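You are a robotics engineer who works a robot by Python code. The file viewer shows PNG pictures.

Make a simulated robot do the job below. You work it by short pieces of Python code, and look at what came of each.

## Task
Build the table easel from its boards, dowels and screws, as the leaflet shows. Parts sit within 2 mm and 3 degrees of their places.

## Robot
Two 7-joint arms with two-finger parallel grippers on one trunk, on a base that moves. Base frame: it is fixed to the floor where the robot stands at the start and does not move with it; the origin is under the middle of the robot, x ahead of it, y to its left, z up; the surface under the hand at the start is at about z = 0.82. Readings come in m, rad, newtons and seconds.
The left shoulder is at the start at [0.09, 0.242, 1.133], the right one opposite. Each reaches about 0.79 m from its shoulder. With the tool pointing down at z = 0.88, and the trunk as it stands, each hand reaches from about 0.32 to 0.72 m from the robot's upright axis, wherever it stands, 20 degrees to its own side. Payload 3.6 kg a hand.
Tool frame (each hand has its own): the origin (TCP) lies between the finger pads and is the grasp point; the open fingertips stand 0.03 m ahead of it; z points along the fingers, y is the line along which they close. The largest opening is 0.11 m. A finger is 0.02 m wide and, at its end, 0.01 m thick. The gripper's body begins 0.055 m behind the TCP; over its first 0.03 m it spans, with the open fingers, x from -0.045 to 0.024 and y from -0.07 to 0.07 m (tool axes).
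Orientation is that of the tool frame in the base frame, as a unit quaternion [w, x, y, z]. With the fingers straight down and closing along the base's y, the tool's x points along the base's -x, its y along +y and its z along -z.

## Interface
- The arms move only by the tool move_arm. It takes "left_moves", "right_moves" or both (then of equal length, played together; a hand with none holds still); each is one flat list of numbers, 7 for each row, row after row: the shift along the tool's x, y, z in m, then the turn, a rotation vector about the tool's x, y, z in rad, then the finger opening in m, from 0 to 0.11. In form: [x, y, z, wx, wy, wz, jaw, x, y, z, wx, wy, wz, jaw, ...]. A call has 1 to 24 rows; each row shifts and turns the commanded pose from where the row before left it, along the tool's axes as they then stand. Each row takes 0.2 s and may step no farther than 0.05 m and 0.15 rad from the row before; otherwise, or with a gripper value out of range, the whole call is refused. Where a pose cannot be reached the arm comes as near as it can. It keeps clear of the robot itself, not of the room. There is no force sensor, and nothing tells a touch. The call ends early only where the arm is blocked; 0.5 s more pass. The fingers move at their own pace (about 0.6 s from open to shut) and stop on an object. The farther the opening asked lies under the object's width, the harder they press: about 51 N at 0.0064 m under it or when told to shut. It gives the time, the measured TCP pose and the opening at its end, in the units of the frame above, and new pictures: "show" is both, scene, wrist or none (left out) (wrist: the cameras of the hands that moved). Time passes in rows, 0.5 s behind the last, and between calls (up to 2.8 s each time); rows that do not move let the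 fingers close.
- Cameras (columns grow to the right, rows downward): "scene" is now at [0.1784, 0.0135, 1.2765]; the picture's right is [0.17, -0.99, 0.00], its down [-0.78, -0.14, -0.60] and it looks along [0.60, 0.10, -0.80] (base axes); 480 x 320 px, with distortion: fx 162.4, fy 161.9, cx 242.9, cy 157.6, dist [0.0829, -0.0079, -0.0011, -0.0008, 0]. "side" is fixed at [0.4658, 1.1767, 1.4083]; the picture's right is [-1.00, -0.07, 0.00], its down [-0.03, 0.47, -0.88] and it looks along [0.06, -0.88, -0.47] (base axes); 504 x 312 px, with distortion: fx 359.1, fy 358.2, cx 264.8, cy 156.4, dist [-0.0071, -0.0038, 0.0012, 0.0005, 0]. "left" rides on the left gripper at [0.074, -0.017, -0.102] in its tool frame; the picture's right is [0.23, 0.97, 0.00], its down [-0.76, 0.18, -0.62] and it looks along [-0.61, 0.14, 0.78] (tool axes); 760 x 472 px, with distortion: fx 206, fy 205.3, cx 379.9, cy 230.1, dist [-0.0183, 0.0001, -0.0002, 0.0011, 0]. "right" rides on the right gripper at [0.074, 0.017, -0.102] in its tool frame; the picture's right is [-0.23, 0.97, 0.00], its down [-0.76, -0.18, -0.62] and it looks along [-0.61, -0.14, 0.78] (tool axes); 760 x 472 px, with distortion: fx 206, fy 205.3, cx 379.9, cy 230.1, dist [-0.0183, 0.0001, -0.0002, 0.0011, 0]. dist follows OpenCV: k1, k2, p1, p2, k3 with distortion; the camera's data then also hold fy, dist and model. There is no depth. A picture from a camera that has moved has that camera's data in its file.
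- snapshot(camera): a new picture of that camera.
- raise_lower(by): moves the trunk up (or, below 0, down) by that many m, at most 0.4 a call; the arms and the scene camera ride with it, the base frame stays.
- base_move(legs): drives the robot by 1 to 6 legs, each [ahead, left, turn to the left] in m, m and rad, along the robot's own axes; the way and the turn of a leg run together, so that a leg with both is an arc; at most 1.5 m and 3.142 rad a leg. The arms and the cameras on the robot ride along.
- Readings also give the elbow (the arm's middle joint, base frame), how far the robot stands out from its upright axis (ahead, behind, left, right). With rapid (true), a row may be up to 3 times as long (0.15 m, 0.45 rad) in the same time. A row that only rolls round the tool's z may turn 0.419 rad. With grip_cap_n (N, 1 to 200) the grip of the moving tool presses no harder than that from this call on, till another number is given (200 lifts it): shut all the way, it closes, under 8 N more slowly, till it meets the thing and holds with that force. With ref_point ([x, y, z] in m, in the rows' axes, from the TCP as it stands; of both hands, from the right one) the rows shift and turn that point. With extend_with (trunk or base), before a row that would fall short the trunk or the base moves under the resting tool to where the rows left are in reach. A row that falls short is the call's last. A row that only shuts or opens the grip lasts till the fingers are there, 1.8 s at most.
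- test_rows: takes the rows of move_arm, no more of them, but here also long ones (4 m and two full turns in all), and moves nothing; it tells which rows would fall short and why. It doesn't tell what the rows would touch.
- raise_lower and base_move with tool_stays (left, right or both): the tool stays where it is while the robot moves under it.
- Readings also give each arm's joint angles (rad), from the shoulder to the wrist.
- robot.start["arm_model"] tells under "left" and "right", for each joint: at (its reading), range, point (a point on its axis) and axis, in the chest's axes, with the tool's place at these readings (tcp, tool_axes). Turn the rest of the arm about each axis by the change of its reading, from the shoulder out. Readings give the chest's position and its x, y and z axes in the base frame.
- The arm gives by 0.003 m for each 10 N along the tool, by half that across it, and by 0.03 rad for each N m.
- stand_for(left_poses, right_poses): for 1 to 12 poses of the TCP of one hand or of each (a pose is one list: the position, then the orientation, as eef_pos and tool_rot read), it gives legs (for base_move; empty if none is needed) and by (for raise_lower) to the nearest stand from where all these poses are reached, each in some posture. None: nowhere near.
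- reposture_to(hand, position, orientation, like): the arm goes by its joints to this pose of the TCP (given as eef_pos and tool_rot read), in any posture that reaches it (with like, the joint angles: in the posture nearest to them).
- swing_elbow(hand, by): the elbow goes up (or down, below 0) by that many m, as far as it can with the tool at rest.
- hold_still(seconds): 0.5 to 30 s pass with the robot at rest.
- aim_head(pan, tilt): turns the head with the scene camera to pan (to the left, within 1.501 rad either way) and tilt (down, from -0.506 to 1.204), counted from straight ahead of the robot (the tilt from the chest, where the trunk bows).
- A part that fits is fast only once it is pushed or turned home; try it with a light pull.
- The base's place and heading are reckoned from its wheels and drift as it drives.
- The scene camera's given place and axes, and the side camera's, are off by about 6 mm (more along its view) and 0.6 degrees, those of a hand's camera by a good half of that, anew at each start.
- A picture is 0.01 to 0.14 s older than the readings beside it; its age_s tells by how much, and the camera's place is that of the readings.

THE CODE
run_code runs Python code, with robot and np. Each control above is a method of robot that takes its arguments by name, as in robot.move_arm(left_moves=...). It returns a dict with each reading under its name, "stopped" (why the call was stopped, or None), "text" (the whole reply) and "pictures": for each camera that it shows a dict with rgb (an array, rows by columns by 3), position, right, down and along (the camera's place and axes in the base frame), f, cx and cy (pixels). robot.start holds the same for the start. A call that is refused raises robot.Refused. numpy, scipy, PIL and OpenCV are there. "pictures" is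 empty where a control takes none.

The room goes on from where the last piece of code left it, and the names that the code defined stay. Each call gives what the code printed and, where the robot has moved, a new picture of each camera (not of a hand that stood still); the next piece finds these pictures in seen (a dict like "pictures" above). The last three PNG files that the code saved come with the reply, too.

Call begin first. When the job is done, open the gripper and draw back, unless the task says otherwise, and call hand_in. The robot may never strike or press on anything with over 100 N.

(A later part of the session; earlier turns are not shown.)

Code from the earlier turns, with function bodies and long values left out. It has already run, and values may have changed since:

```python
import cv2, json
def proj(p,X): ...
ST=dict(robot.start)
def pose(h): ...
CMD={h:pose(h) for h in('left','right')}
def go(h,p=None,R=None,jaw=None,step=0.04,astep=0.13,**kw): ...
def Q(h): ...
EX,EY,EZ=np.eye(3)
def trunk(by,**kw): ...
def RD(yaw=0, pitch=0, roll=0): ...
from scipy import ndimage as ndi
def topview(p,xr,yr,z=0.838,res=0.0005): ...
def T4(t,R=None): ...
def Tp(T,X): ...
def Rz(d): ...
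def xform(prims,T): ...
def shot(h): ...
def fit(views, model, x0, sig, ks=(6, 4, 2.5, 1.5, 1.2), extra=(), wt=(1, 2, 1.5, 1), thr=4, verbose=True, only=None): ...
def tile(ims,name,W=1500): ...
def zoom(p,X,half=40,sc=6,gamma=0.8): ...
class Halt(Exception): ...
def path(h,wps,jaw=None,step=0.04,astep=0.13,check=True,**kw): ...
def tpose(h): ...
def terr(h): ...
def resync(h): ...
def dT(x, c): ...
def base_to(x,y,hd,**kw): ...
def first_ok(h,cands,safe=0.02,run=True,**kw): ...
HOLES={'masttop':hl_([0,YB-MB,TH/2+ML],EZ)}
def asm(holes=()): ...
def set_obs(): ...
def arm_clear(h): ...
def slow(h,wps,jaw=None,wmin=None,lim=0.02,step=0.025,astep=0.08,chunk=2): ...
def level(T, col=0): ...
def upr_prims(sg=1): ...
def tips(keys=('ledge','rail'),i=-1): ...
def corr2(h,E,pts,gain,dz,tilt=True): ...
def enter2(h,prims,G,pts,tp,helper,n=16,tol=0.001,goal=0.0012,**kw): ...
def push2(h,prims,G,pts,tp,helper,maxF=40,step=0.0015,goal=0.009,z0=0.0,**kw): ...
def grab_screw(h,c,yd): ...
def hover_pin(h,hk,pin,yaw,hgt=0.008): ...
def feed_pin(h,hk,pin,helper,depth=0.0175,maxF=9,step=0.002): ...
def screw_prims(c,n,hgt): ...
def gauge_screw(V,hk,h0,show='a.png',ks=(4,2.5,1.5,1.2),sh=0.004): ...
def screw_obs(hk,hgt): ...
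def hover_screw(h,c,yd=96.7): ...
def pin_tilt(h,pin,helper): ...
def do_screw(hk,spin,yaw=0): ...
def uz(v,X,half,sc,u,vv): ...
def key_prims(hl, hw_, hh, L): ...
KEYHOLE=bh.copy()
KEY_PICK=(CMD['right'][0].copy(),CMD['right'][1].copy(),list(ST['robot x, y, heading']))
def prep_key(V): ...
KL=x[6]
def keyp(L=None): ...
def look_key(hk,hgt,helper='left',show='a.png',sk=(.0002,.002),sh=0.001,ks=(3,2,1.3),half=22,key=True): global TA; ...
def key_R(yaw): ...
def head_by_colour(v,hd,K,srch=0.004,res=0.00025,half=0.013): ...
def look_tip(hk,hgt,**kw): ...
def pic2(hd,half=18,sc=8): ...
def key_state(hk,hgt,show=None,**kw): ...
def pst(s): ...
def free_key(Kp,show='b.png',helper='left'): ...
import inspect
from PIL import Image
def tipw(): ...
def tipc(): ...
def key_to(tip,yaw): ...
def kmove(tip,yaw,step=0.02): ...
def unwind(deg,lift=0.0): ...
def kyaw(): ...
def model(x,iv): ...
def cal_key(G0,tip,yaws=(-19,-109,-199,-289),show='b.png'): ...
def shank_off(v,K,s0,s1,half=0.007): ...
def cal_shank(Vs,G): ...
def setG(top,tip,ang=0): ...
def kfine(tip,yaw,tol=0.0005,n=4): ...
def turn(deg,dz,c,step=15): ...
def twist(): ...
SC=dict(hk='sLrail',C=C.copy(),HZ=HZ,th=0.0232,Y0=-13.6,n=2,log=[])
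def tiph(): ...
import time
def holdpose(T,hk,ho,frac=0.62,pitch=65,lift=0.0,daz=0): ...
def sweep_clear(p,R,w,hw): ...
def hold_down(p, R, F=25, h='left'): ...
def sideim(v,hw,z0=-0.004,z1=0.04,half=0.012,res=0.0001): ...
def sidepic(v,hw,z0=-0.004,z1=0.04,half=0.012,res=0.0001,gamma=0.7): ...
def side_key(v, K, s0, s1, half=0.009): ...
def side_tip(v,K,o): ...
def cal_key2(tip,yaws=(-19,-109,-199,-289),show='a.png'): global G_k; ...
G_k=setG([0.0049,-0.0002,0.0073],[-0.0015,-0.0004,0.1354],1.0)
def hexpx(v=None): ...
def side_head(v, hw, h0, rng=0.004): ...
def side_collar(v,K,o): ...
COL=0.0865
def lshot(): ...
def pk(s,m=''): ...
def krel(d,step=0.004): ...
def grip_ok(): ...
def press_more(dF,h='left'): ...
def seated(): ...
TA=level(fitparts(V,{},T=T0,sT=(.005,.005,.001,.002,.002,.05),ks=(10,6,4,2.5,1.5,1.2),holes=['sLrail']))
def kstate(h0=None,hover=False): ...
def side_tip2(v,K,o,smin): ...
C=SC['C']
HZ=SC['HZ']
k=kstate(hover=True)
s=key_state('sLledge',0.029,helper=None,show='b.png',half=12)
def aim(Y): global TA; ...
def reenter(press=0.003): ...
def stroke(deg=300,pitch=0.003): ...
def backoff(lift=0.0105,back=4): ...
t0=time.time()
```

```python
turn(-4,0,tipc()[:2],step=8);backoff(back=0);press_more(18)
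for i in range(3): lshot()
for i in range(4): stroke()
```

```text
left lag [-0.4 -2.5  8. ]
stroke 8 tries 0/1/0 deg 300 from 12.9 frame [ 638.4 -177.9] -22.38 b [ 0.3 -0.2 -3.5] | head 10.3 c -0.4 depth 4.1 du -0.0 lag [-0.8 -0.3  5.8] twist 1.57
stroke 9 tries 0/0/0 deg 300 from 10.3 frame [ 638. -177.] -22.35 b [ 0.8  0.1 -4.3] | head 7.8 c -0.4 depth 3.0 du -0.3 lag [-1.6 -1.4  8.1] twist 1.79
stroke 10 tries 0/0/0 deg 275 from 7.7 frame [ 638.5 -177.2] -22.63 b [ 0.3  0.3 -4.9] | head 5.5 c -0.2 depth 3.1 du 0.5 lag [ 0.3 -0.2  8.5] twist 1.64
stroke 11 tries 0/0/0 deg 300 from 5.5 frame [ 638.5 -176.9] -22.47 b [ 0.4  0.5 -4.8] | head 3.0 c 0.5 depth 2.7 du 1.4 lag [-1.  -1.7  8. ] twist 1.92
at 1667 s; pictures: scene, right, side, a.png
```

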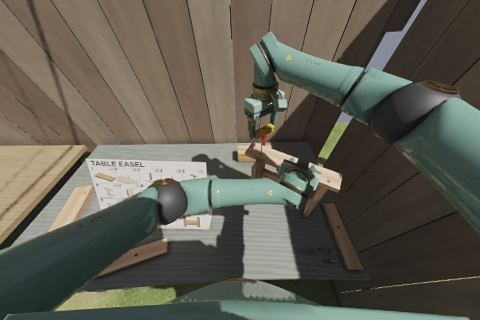

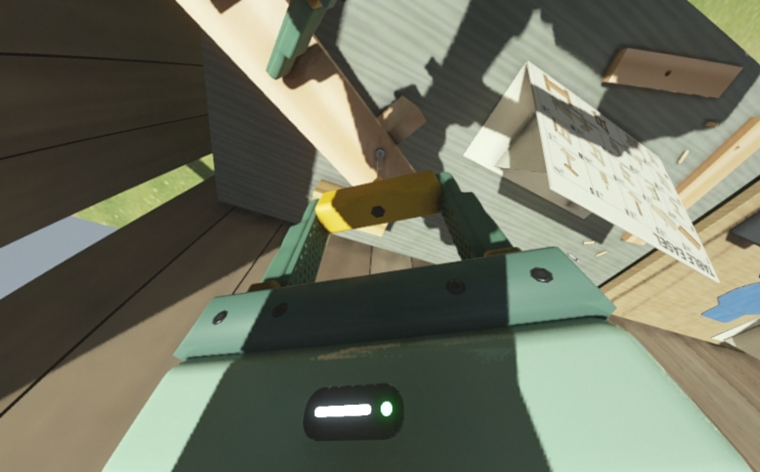

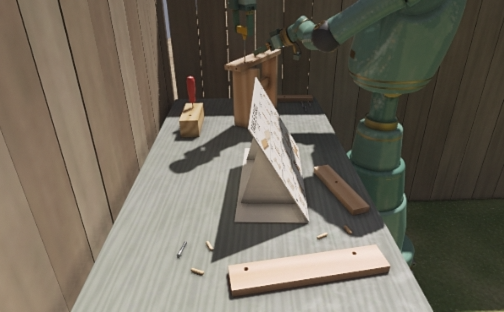

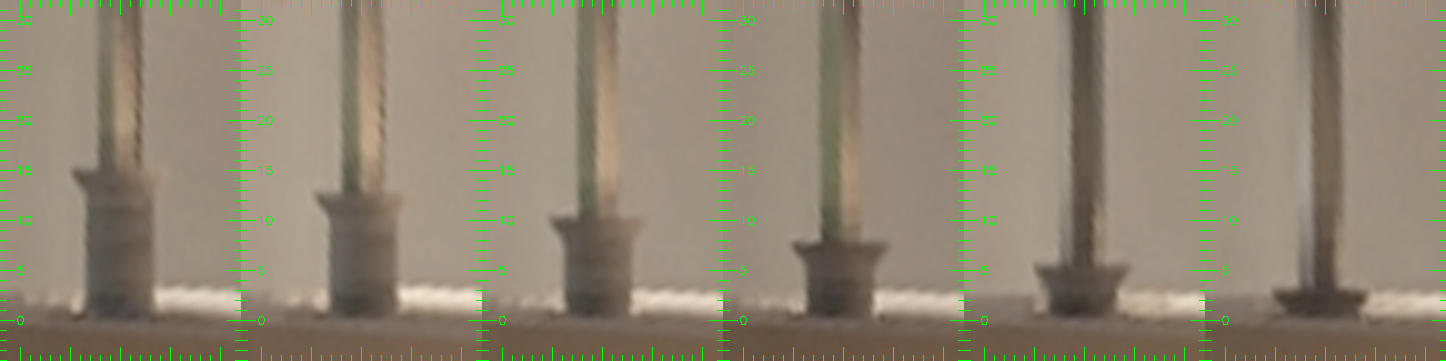

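```python
def frame_now(hk):
    V=[shot('right'),lshot()];prep_key(V);hw=Tp(TA,HOLES[hk][1])
    def model(x,iv):
        pr=xform(asm(),dT(x[:6],hw)@TA);return xform(pr,dT(x[6:12],V[1]['position'])) if iv else pr
    x=fit(V,model,np.zeros(12),[.002,.002,.001,.002,.002,.05]+[.001]*3+[.001]*3,ks=(9,5,2.5,1.3),verbose=False);T=dT(x[:6],hw)@TA
    return T,np.degrees(np.arctan2(T[1,1],T[0,1]))
def snug(first=0,piece=10,jump=0.65):
    global TA
    if not SC.get('out'): backoff()
    att,i,j,k0=reenter(press=0.0035);SC['out']=False;print('in',att,i,j,'yaw %.0f'%kyaw());TA,y0=frame_now(SC['hk']);tws=[];ims=[]
    while kyaw()>-322:
        d=first if first and not tws else piece;d=min(d,kyaw()+327);turn(d,-0.003*d/360,tipc()[:2],step=15 if d>30 else 5);SC['hg']-=0.003*d/360;tw=twist();TA,y=frame_now(SC['hk']);grip_ok()
        k=kstate();SC['cp']=k['kp'];SC['C']=Tp(TA,HOLES[SC['hk']][1])[:2]+SC['off'];ims+=[sidepic(kstate.v,np.r_[SC['C'],SC['HZ']],z1=0.012)];Image.fromarray(np.hstack(ims[-6:])).save('a.png')
        print('  yaw %.0f head~%.1f tz %.1f twist %.2f frame %.2f'%(kyaw(),SC['hg']*1000,k['tz']*1000,tw,y))
        if tws and (tw>np.median(tws[-4:])+jump or abs(y-y0)>1.5): return True
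        if not tws and (tw>2.9 or abs(y-y0)>1.5): return True
        tws.append(tw);y0=y
    return False
print(snug(240))
```

```text
Traceback (most recent call last):
  File "code200", line 2, in key_state
    e=look_key(hk,hgt,show=show,**kw);hw=Tp(look_key.TA,HOLES[hk][1]);tip=Tp(look_key.K,[0,0,-KL])
  File "code196", line 15, in look_key
    x=fit(V,model,np.r_[np.zeros(6),hgt,np.zeros(len(s)-7)],s,ks=ks,verbose=False,wt=(0.6,2.5,1,1.5))
  File "code26", line 114, in fit
    r=f(z);J=np.stack([(f(z+1e-3*e)-r)/1e-3 for e in np.eye(n)],1)
  File "code26", line 109, in f
    X=samples(model(xx,iv),p['position'],d[4])[0][d[0]]
      ~~~~~~~~~~~~~~~~~~~~~~~~~~~~~~~~~~~~~~~~~~~^^^^^^
IndexError: index 1347 is out of bounds for axis 0 with size 1316
at 1672 s; pictures: scene, right, side
```

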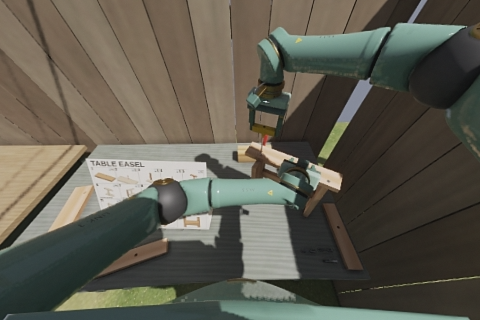

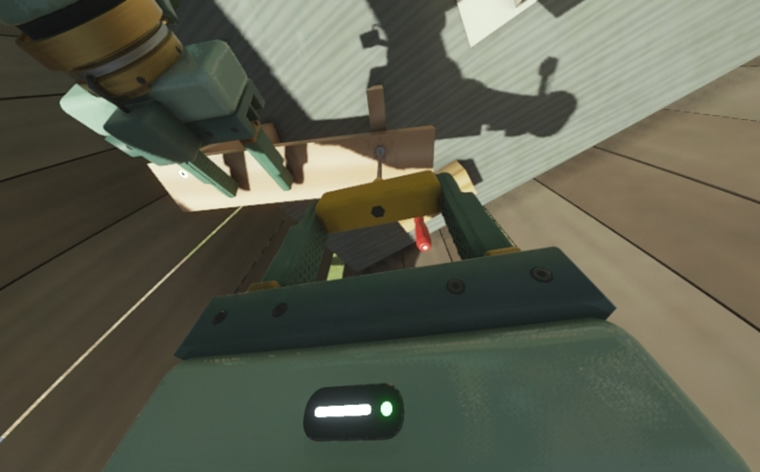

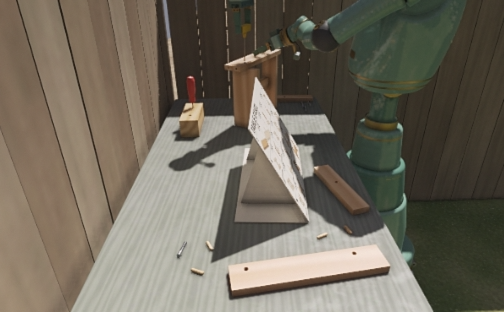

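```python
src=inspect.getsource(look_key).replace("if x[6]>0.005","if hgt>0.005");exec(src)
print(snug(240))
```

```text
in 0 0 0 yaw -16
  yaw -256 head~1.0 tz -2.2 twist 2.64 frame -22.82
  yaw -266 head~0.9 tz -1.8 twist 2.28 frame -22.75
  yaw -276 head~0.9 tz -2.0 twist 2.34 frame -22.75
  yaw -286 head~0.8 tz -1.8 twist 2.18 frame -22.68
  yaw -296 head~0.7 tz -2.0 twist 2.31 frame -22.69
  yaw -306 head~0.6 tz -2.9 twist 2.44 frame -22.67
  yaw -316 head~0.5 tz -2.2 twist 2.27 frame -22.81
  yaw -326 head~0.4 tz -2.7 twist 2.24 frame -22.70
False
at 1682 s; pictures: scene, right, side, a.png
```

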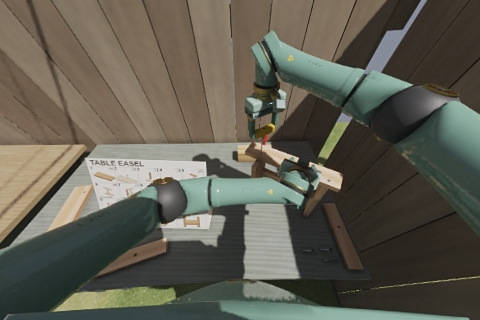

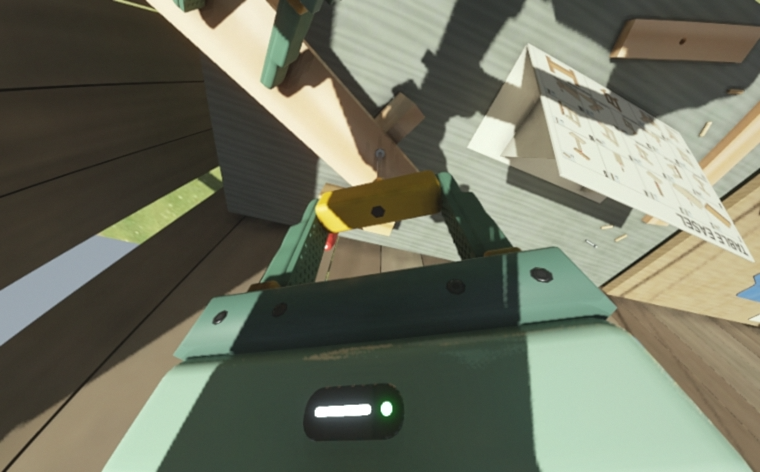

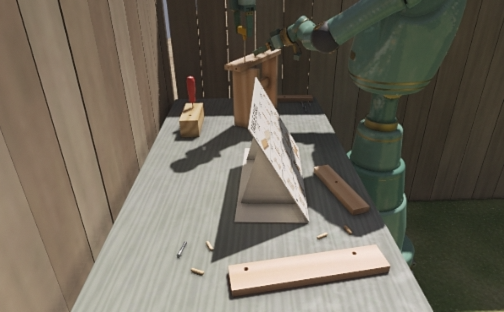

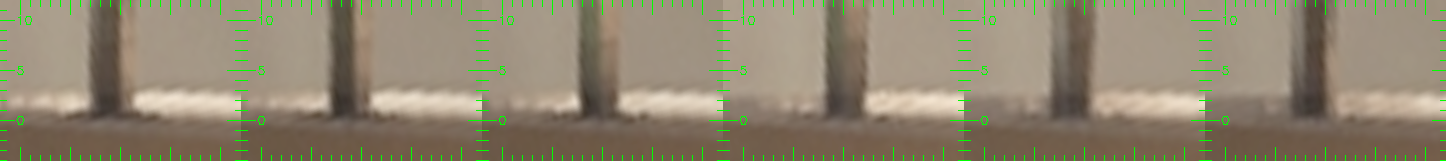

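```python
src=inspect.getsource(snug).replace("def snug(first=0,piece=10,jump=0.65):","def snug(first=0,piece=10,jump=0.65,cap=330):").replace("while kyaw()>-322:","ya=kyaw()\n    while kyaw()>max(-322,ya-cap):");exec(src)
print(snug(0,8,cap=100))
```

```text
in 0 0 0 yaw -21
  yaw -29 head~0.4 tz -2.6 twist 2.37 frame -22.77
  yaw -37 head~0.3 tz -2.5 twist 2.79 frame -23.02
  yaw -45 head~0.2 tz -3.2 twist 3.03 frame -22.89
  yaw -53 head~0.2 tz -3.0 twist 2.52 frame -25.46
True
at 1691 s; pictures: scene, right, side, a.png
```

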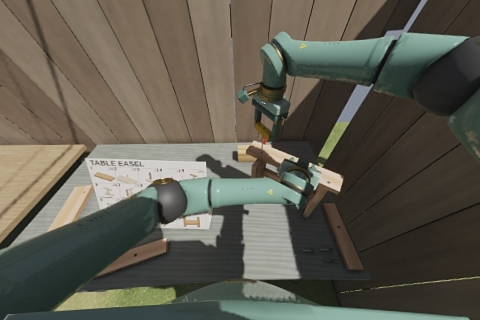

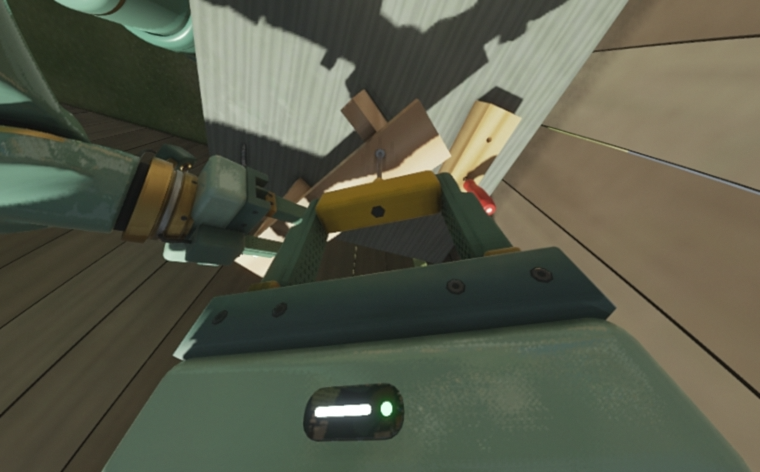

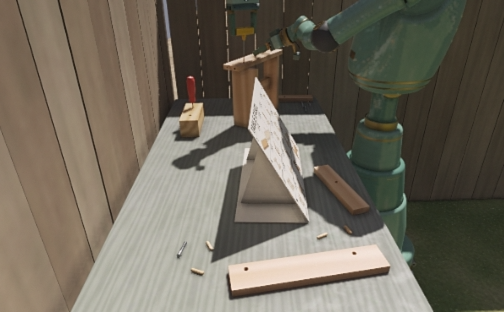

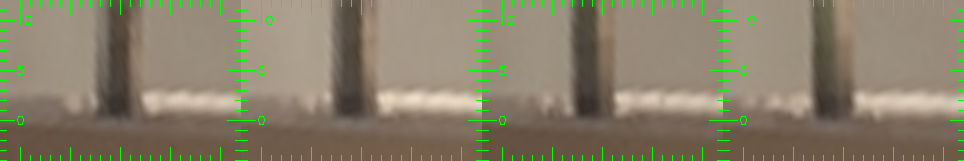

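```python
turn(-3,0,tipc()[:2],step=3);press_more(18);krel([0,0,-0.002])
TA,y0=frame_now('sLledge');print(twist(),y0,tipw()-tipc());ya=kyaw()
for n in range(6):
    turn(4,0,tipc()[:2],step=2);tw=twist();TA,y=frame_now('sLledge');grip_ok();print('turned %.0f twist %.2f frame %.2f'%(ya-kyaw(),tw,y-y0),ST['right_width'])
    if tw>3.7 or abs(y-y0)>1.5: break
```

```text
left lag [-2.1 -2.6 11.5]
0.23091226656953615 -25.41840192997382 [ 0.0023 -0.0005  0.011 ]
turned 4 twist 3.16 frame 0.01 0.0749
turned 8 twist 3.76 frame -0.14 0.0749
at 1694 s; pictures: scene, right, side
```

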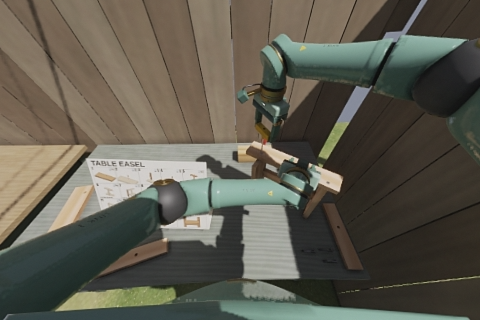

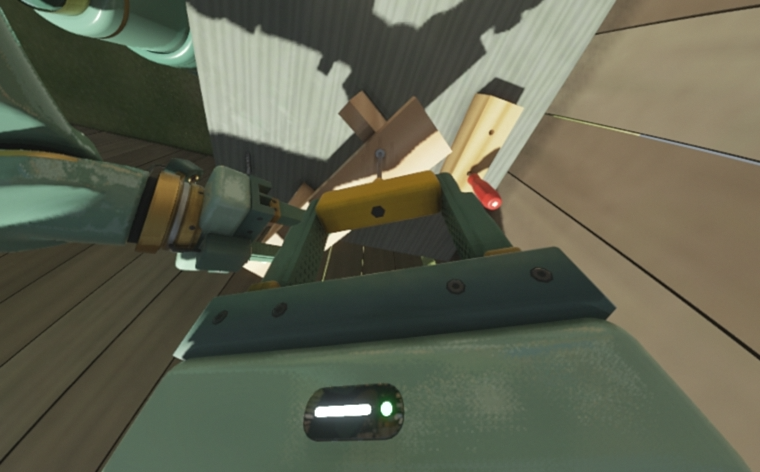

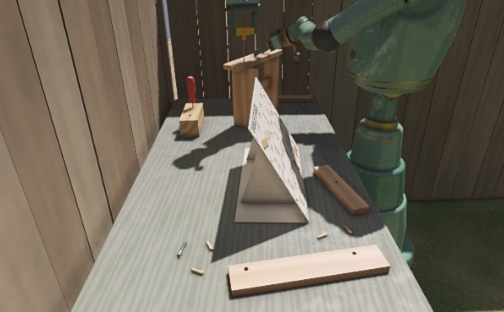

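```python
def key_out():
    turn(-(twist()+0.3),0,tipc()[:2],step=2);lag=(tipw()-tipc())[2];krel([0,0,max(0,lag)+0.008],0.005);grip_ok();resync('right');krel([0,0,0.02],0.02)
def left_off(back=0.09):
    f=CMD['left'][1][:,2]*[1,1,0];f/=np.linalg.norm(f);lag=terr('left')[0][2]/1000
    go('left',CMD['left'][0]+EZ*(lag+0.001)-f*0.33*lag,None,quiet=True,check=False,step=0.004);go('left',CMD['left'][0]+EZ*0.02,None,quiet=True,check=False);resync('left')
    slow('left',[(CMD['left'][0]-f*back,None)],lim=0.003)
key_out();print(ST['right_width'],hexpx());left_off()
TA,y=frame_now('sLledge');TA=level(TA);set_obs();screw_obs('sLledge',0);hw1=Tp(TA,HOLES['sLrail'][1]);print(y,hw1)
pH,RH=holdpose(TA,'sLrail','sLledge',0.58,60);f=RH[:,2]*[1,1,0];f/=np.linalg.norm(f)
wp=first_ok('left',[[(pH-f*0.09+[0,0,0.02],RH)]],run=False,safe=0.003);slow('left',wp,lim=0.003)
krel([0,0,0.05],0.025);t=tipc()
wp=first_ok('right',[[key_to(np.r_[t[:2]+f[:2]*0.04,t[2]],-40),key_to(np.r_[hw1[:2]+f[:2]*0.04,t[2]],-30),key_to(np.r_[hw1[:2],hw1[2]+0.02],-20)]],run=False,safe=0.003);slow('right',wp,lim=0.003)
wp=first_ok('left',[[(pH+[0,0,0.02],RH)]],run=False,safe=0.003);slow('left',wp,lim=0.003)
resync('left');hold_down(pH,RH,F=45)
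SC.update(hk='sLrail',HZ=hw1[2],C=hw1[:2].copy(),hg=0.0,ims=[],n=0,out=True,Y0=-20,b3=np.zeros(3),collar=True)
TA,y=frame_now('sLrail');hw1=Tp(TA,HOLES['sLrail'][1]);SC['C']=hw1[:2]+SC['off'];SC['cp']=np.r_[SC['C'],hw1[2]]
kmove(np.r_[SC['C'],SC['HZ']+0.006],-20);s=key_state('sLrail',0.001,helper=None,show='b.png');pst(s);k=kstate();pk(k)
Image.fromarray(sidepic(kstate.v,np.r_[SC['C'],SC['HZ']],z1=0.012)).resize((964,644)).save('a.png')
```

```text
0.0749 [377.6292 211.3933]
left at [ 0.4977 -0.2801  1.123 ] [ 0.806 -0.014 -1.518  1.801  0.326 -1.66   1.716] elb [0.3338, 0.0691, 1.1811] clear 0.173 leaflet w 0.0602
-25.376133640856644 [ 0.5366 -0.3995  1.0822]
ok, clearance 0.058
left at [ 0.5119 -0.2289  1.1253] [ 0.873  0.176 -1.52   1.929  0.36  -1.52   1.648] elb [0.3427, 0.1288, 1.1931] clear 0.172 leaflet w 0.0602
ok, clearance 0.117
right at [ 0.541 -0.403  1.238] [ 1.957  0.998 -1.934  1.932 -1.901  1.763 -2.349] elb [0.3671, -0.6286, 1.4589] clear 0.101 fenceR w 0.0749
ok, clearance 0.018
left at [ 0.5919 -0.2703  1.1254] [ 1.007  0.016 -1.51   1.553  0.393 -1.264  1.559] elb [0.3741, 0.0838, 1.2277] clear 0.159 asm w 0.0602
  hold: z above nominal 1.1 mm, lag [-0.7  0.8  8.2] F~43
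  tip h 6.0 head 2.1 off [-1.3  1.6] lag [-2.4  1.6  0.6] frame [ 537.9 -400.2] -25.12 w 0.0749
 head 0.0 c 0.0 depth -7.0 du -1.8 lag [-2.7  1.7  0.6] twist 0.01
at 1717 s; pictures: scene, right, left, side, b.png, a.png
```

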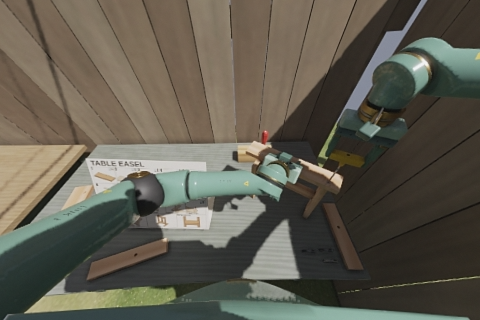

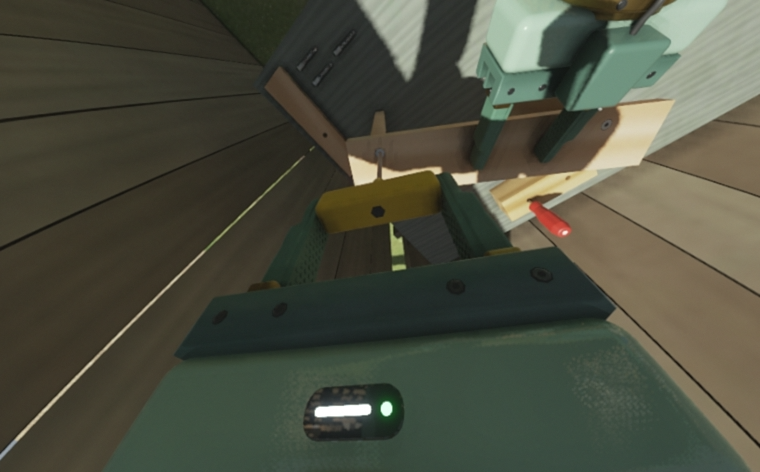

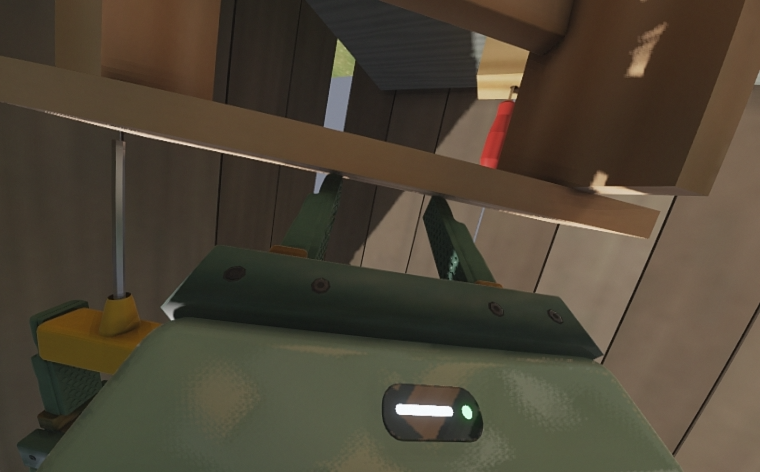

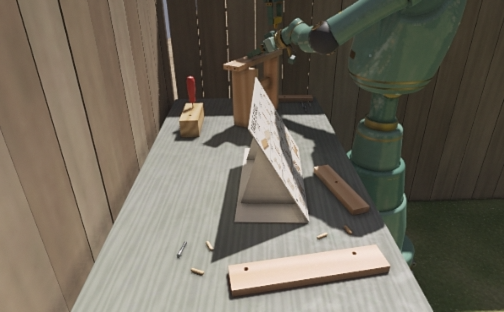

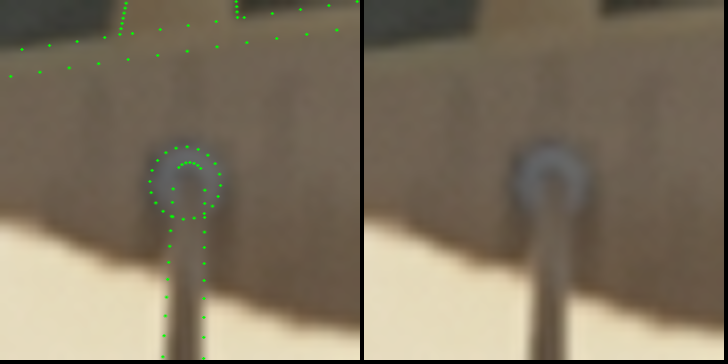

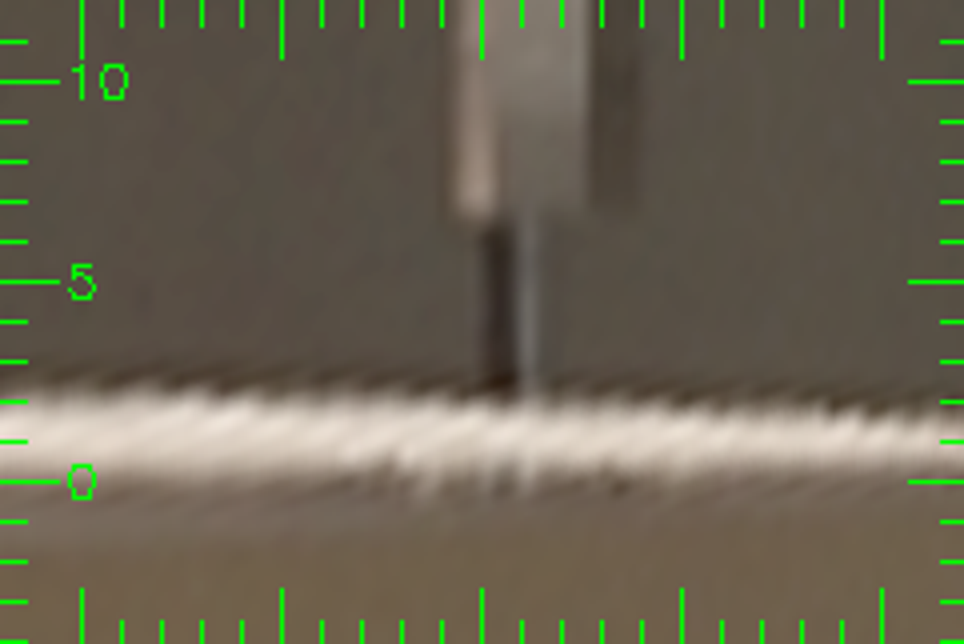

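```python
SC['Y0']=-52;unwind(-52-kyaw());SC['hg']=0.0001
att,i,j,k0=reenter(press=0.004);pk(k0,'in %d %d %d'%(att,i,j));press_more(18)
def final_snug(hk,n=8,lim=3.55):
    global TA
    TA,y0=frame_now(hk);ya=kyaw();t0=twist()
    for n in range(n):
        turn(4,0,tipc()[:2],step=2);tw=twist();TA,y=frame_now(hk);grip_ok();print('turned %.0f twist %.2f frame %.2f'%(ya-kyaw(),tw,y-y0),ST['right_width'])
        if tw>lim or abs(y-y0)>1.5: break
final_snug('sLrail')
```

```text
in 0 0 0 head 0.1 c -0.6 depth 3.4 du -0.9 lag [-2.5  1.4  3.8] twist 0.59
  left lag [-0.1  0.6 11.7]
turned 4 twist 3.06 frame 0.03 0.0749
turned 8 twist 3.74 frame 0.03 0.0749
at 1722 s; pictures: scene, right, side
```

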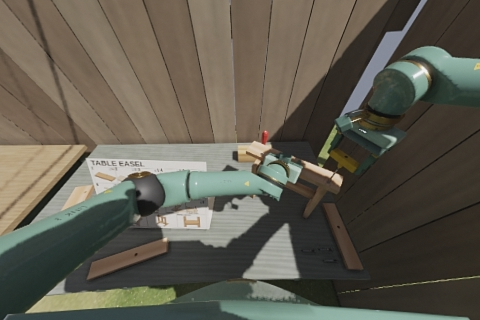

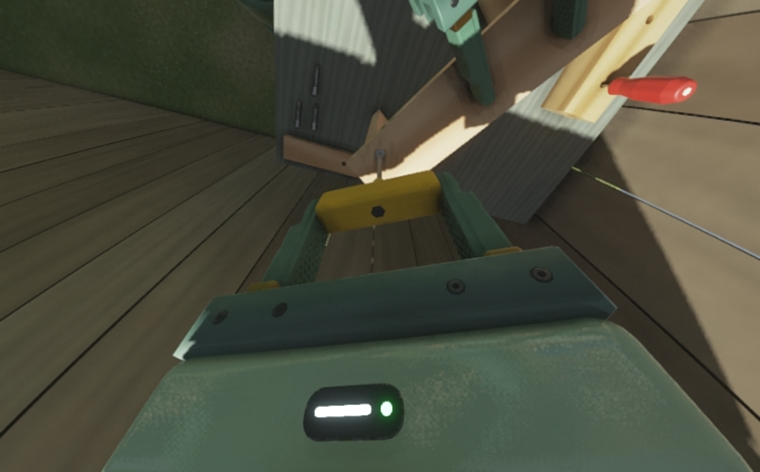

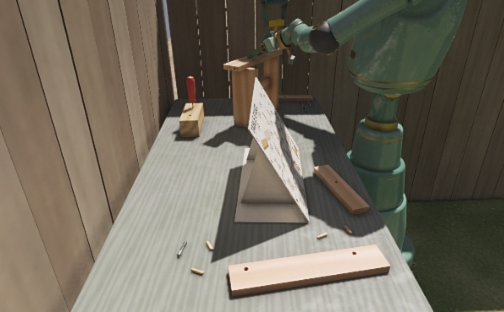

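```python
key_out();left_off(0.12)
TA,y=frame_now('sLrail');TA=level(TA);set_obs();print(y,KEY_PICK,KEYHOLE)
```

```text
left at [ 0.4885 -0.2174  1.1239] [ 0.84   0.223 -1.541  2.026  0.335 -1.576  1.672] elb [0.3327, 0.1435, 1.1896] clear 0.176 leaflet w 0.0605
-25.25416974870408 (array([ 0.8467, -0.0973,  0.9583]), array([[-0.1369,  0.9906, -0.    ],
       [ 0.9906,  0.1369,  0.    ],
       [-0.    , -0.    , -1.    ]]), [0.09, -0.0127, 0.796]) [ 0.8494 -0.0978  0.8919]
at 1730 s; pictures: scene, right, left, side
```

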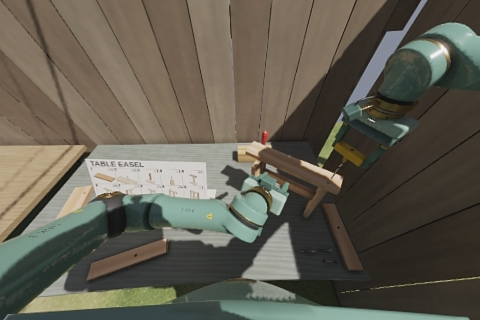

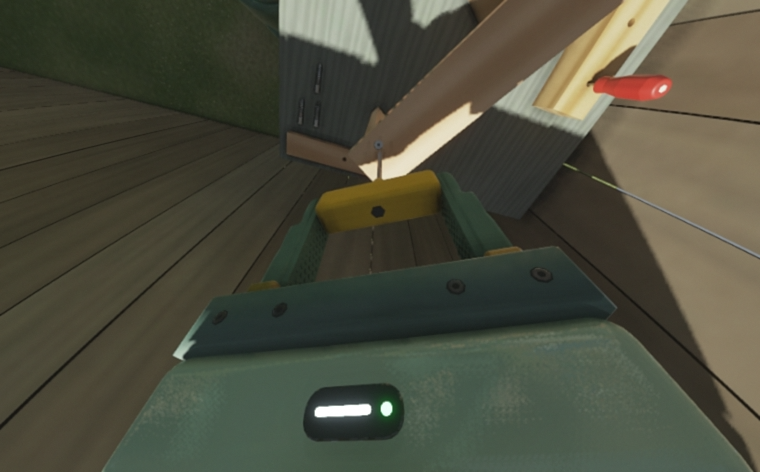

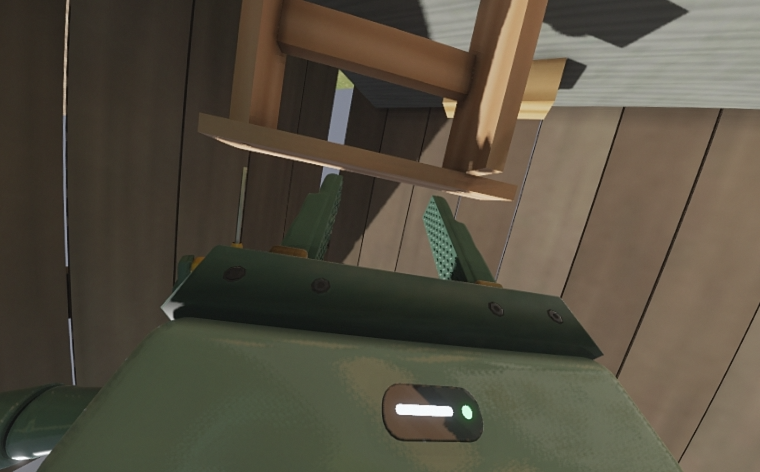

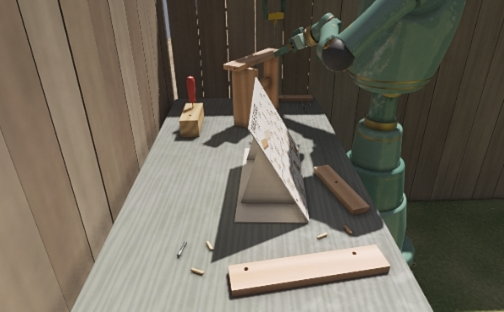

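```python
krel([0,0,0.07],0.03);print(tipw())
bx,by,bh=ST['robot x, y, heading'];B=lambda a,l,z:np.array([bx,by,0])+Rz(np.degrees(bh))@np.array([a,l,z])
wp=first_ok('left',[[(B(0.36,0.05,1.22),RD(-10,55)),(B(0.38,0.2,1.30),RD(6,50))]],run=False,safe=0.01);slow('left',wp,lim=0.01,step=0.04,astep=0.12,chunk=4)
unwind(-110-kyaw());print(Q('right'))
base_to(0.095,-0.01,46);print(tipw(),pose('left')[0],arm_clear('left'),arm_clear('right'))
```

```text
[ 0.5394 -0.4011  1.1749]
left hand would fall short: row 6, 7, 8, 9, 10 (row 6: joint 4 at its end (1 is at the shoulder); short by 0.016 m and 0.017 rad; 
Traceback (most recent call last):
  File "code250", line 3, in <module>
    wp=first_ok('left',[[(B(0.36,0.05,1.22),RD(-10,55)),(B(0.38,0.2,1.30),RD(6,50))]],run=False,safe=0.01);slow('left',wp,lim=0.01,step=0.04,astep=0.12,chunk=4)
  File "code76", line 17, in first_ok
    raise Halt('no way')
Halt: no way
at 1732 s; pictures: scene, right, side
```

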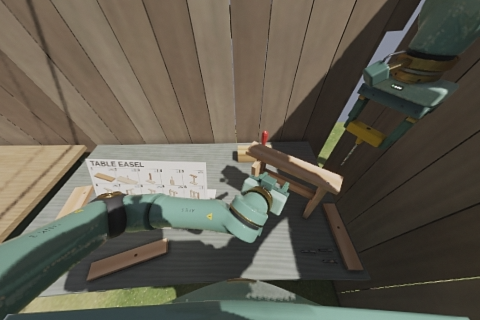

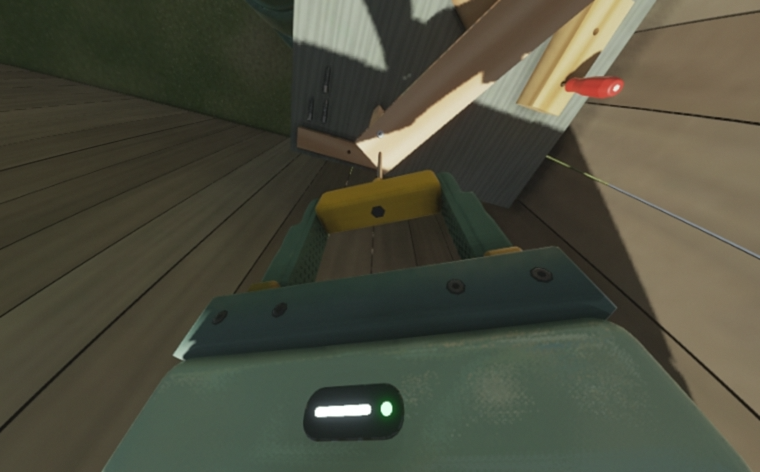

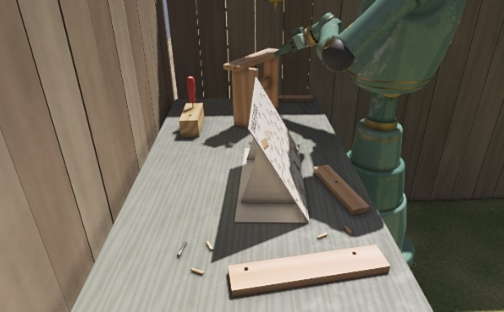

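```python
wp=first_ok('left',[[(B(0.40,0.0,1.22),RD(-15,50)),(B(0.48,0.18,1.28),RD(6,40))],[(B(0.42,0.0,1.25),RD(-15,50))]],run=False,safe=0.01);slow('left',wp,lim=0.01,step=0.04,astep=0.12,chunk=4)
unwind(-110-kyaw());print(Q('right'))
base_to(0.095,-0.01,46);print(tipw(),pose('left')[0],arm_clear('left'),arm_clear('right'))
```

```text
ok, clearance 0.083
left at [0.5698 0.0622 1.2813] [ 1.059  0.634 -0.833  2.133  1.532 -2.293  1.848] elb [0.3252, 0.2699, 1.2821] clear 0.243 leaflet w 0.0605
[ 1.983  1.014 -1.738  1.887 -1.955  2.023 -0.925]
base [0.0944, -0.009, 0.824] None {}
[0.5731 0.0982 1.1756] [0.2947 0.4689 1.2807] (0.43016196803181567, 'leaflet') (0.32858893090589764, 'asm')
at 1740 s; pictures: scene, right, left, side
```

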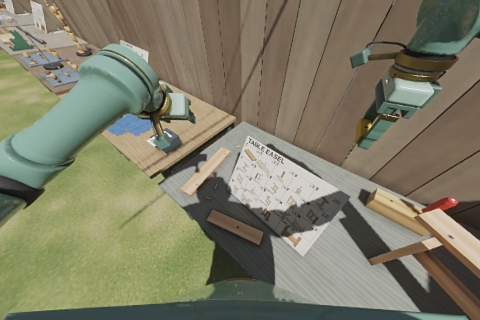

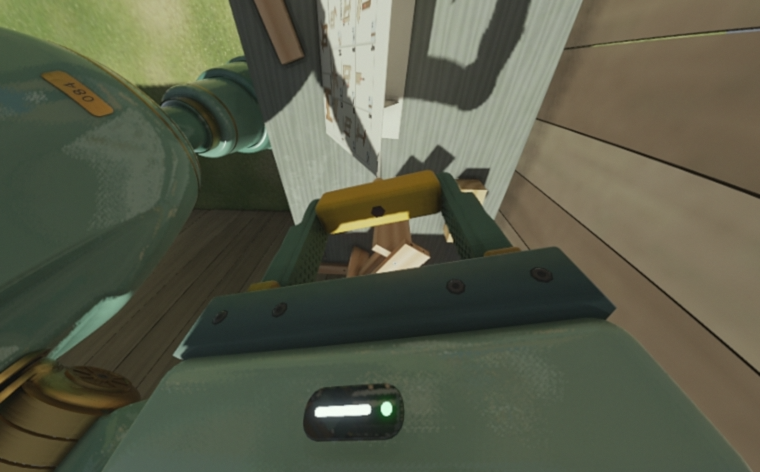

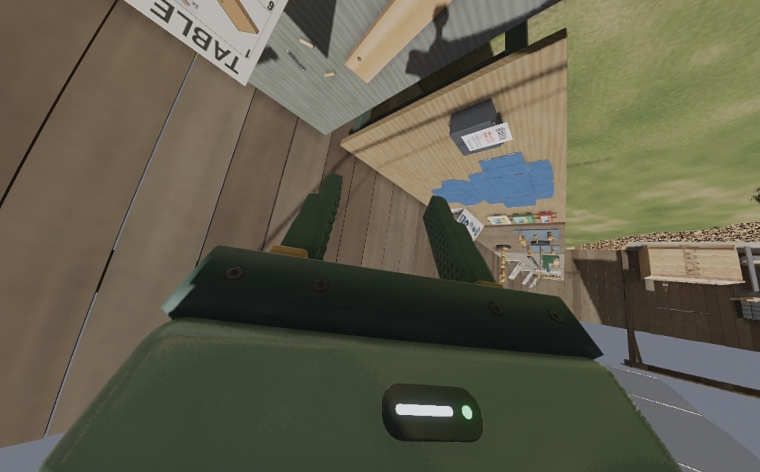

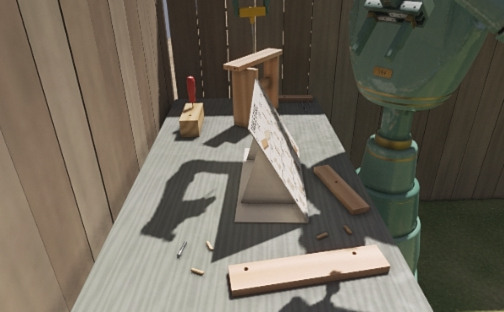

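```python
wp=first_ok('right',[[key_to([0.82,-0.05,1.17],-82)]],run=False,safe=0.01);slow('right',wp,lim=0.01,chunk=4)
trunk(1.31-ST['chest position'][2]);resync('right');resync('left');print(tipw(),ST['right_elbow'])
wp=first_ok('right',[[key_to([0.84,-0.08,1.03],-82),key_to(KEYHOLE+[0,0,0.04],-82)]],run=False,safe=0.01);slow('right',wp,lim=0.01)
v=shot('right');Image.fromarray(zoom(v,KEYHOLE,40,8,0.7)).save('a.png')
```

```text
ok, clearance 0.169
right at [ 0.8204 -0.0568  1.3051] [ 2.018  1.147 -1.908  1.059 -2.1    2.058 -1.693] elb [0.5879, -0.2302, 1.4557] clear 0.198 fenceB w 0.0749
chest [0.1084, 0.0086, 1.3118] [-0.424, 0.339] None {}
[ 0.82   -0.051   1.0804] [0.593, -0.238, 1.354]
ok, clearance 0.071
right at [ 0.8499 -0.1026  1.0656] [ 1.567  1.23  -1.695  0.984 -1.941  1.662 -1.648] elb [0.5949, -0.2394, 1.2996] clear 0.147 asm w 0.0749
at 1750 s; pictures: scene, right, left, side, a.png
```

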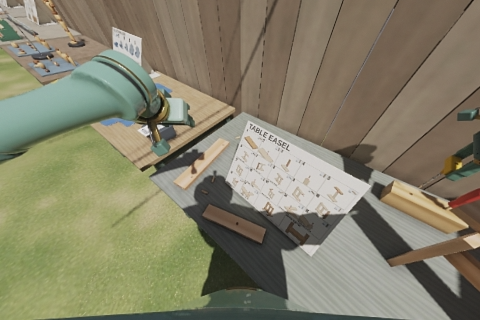

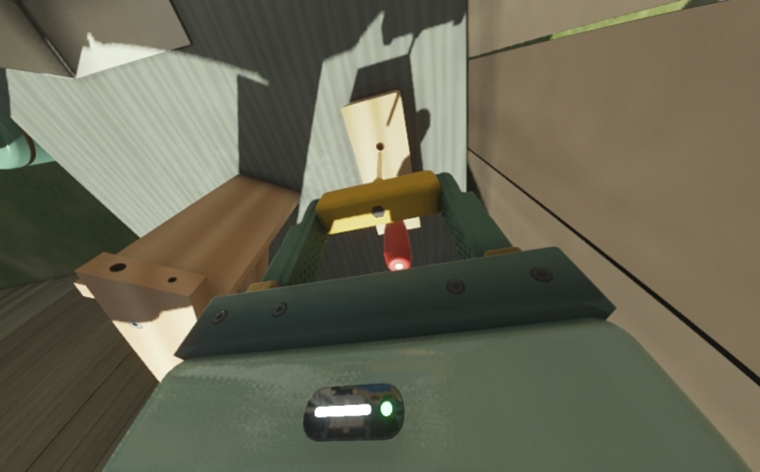

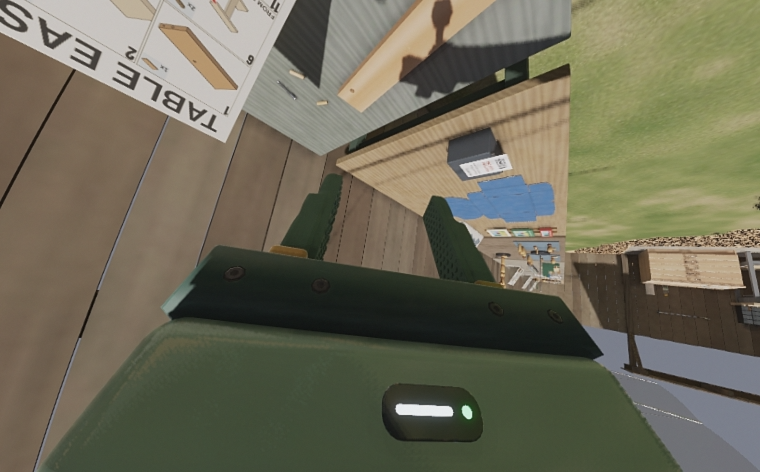

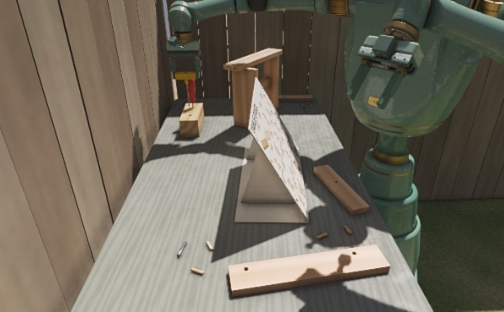

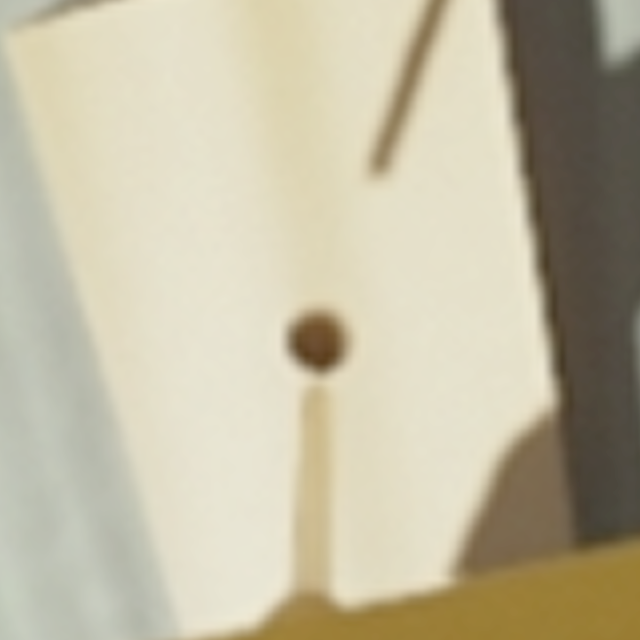

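```python
def dark_blob(v,c,half=0.012,res=0.0002):
    a=topview(v,(c[0]-half,c[0]+half),(c[1]-half,c[1]+half),c[2],res).astype(float).mean(2);m=a<(np.median(a)+a.min())/2*0.9;lab,n=ndi.label(m);i=lab.flat[a.argmin()];r,u=np.nonzero(lab==i)
    return np.array([c[0]+half-r.mean()*res,c[1]+half-u.mean()*res,c[2]]),2*np.sqrt(len(r)/np.pi)*res
def key_in_block():
    H=KEYHOLE.copy()
    for hgt in (None,0.018):
        if hgt: kmove(H+[0,0,hgt]+b,-82)
        v=shot('right');H,dia=dark_blob(v,H);tip=Tp(T4(*v['T'])@G_k,[0,0,-KL]);b=tipc()-tip;print('hole',H.round(4),'dia %.1f'%(dia*1000),'tip-hole',((tip-H)*1000).round(1))
    for z in (0.003,-0.005,-0.015,-0.03,-0.045,-0.058,-0.062,-0.065,-0.068):
        kmove(H+[0,0,z]+b,-82,step=0.005);e=tipw()-(tipc()-b);print(z,(e*1000).round(1))
        if e[2]>0.002: break
    return H,z,e
KH,z,e=key_in_block()
```

```text
hole [ 0.8487 -0.1012  0.8919] dia 8.7 tip-hole [ 0.3  3.8 38.7]
hole [ 0.8489 -0.1006  0.8919] dia 8.8 tip-hole [-1.   0.5 18. ]
0.003 [-0.1 -0.3  0.6]
-0.005 [ 0.1 -2.3  1.3]
-0.015 [ 1.3 -1.7  9.6]
at 1754 s; pictures: scene, right, side
```

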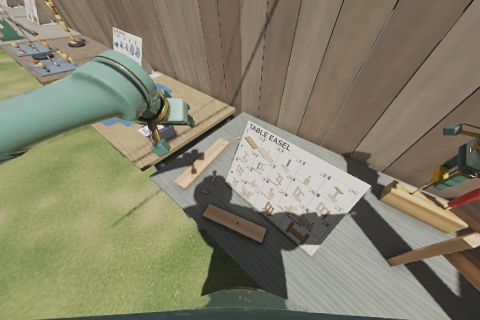

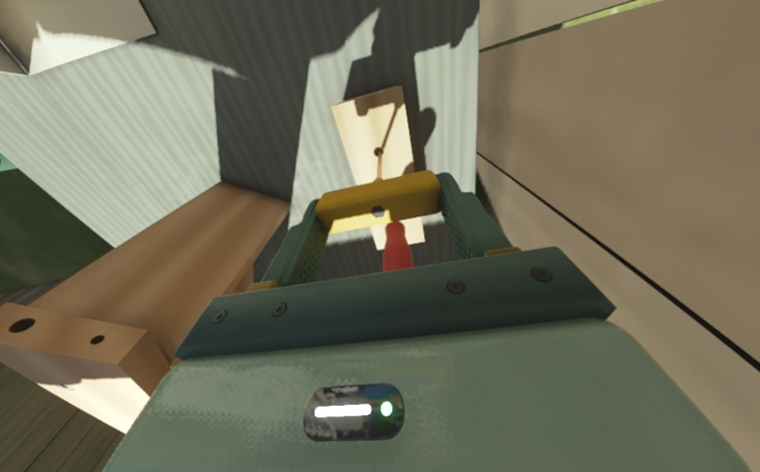

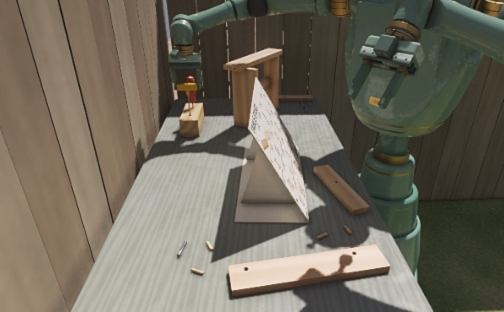

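```python
v=shot('right');print(tipw(),hexpx());im0=zoom(v,tipw(),20,12,0.7)
krel([0,0,0.03],0.008);obs=[];ims=[im0]
for y in (-82,-160,-10):
    if y!=-82:
        wp=first_ok('right',[[key_to(np.r_[KH[:2],0.925],y)]],run=False,safe=0.015);slow('right',wp,lim=0.01,chunk=6,astep=0.13)
    v=shot('right');H,dia=dark_blob(v,np.r_[KH[:2],0.888]);obs.append((v['position'],H));print(y,H.round(4),dia);ims.append(zoom(v,H,20,12,0.7))
A=sum(np.eye(3)-np.outer(d,d) for d in[(h-p)/np.linalg.norm(h-p) for p,h in obs]);b_=sum((np.eye(3)-np.outer(h-p,h-p)/np.sum((h-p)**2))@p for p,h in obs);print(np.linalg.solve(A,b_))
tile(ims[:3],'a.png')
```

```text
[ 0.8502 -0.1022  0.8864] [377.7474 213.0842]
-82 [ 0.8495 -0.101   0.888 ] 0.009153095762832032
ok, clearance 0.056
right at [ 0.844  -0.1022  1.0591] [ 1.475  1.279 -1.576  1.11  -2.046  1.632 -0.185] elb [0.5896, -0.2529, 1.2924] clear 0.138 asm w 0.0749
-160 [ 0.8494 -0.1007  0.888 ] 0.008652542125319447
ok, clearance 0.06
right at [ 0.8536 -0.1003  1.0597] [ 1.559  1.154 -1.712  0.855 -1.951  1.73  -2.981] elb [0.604, -0.2168, 1.2975] clear 0.144 asm w 0.0749
-10 [ 0.8492 -0.1018  0.888 ] 0.008596442472117688
[ 0.8494 -0.1012  0.8878]
at 1764 s; pictures: scene, right, side, a.png
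```

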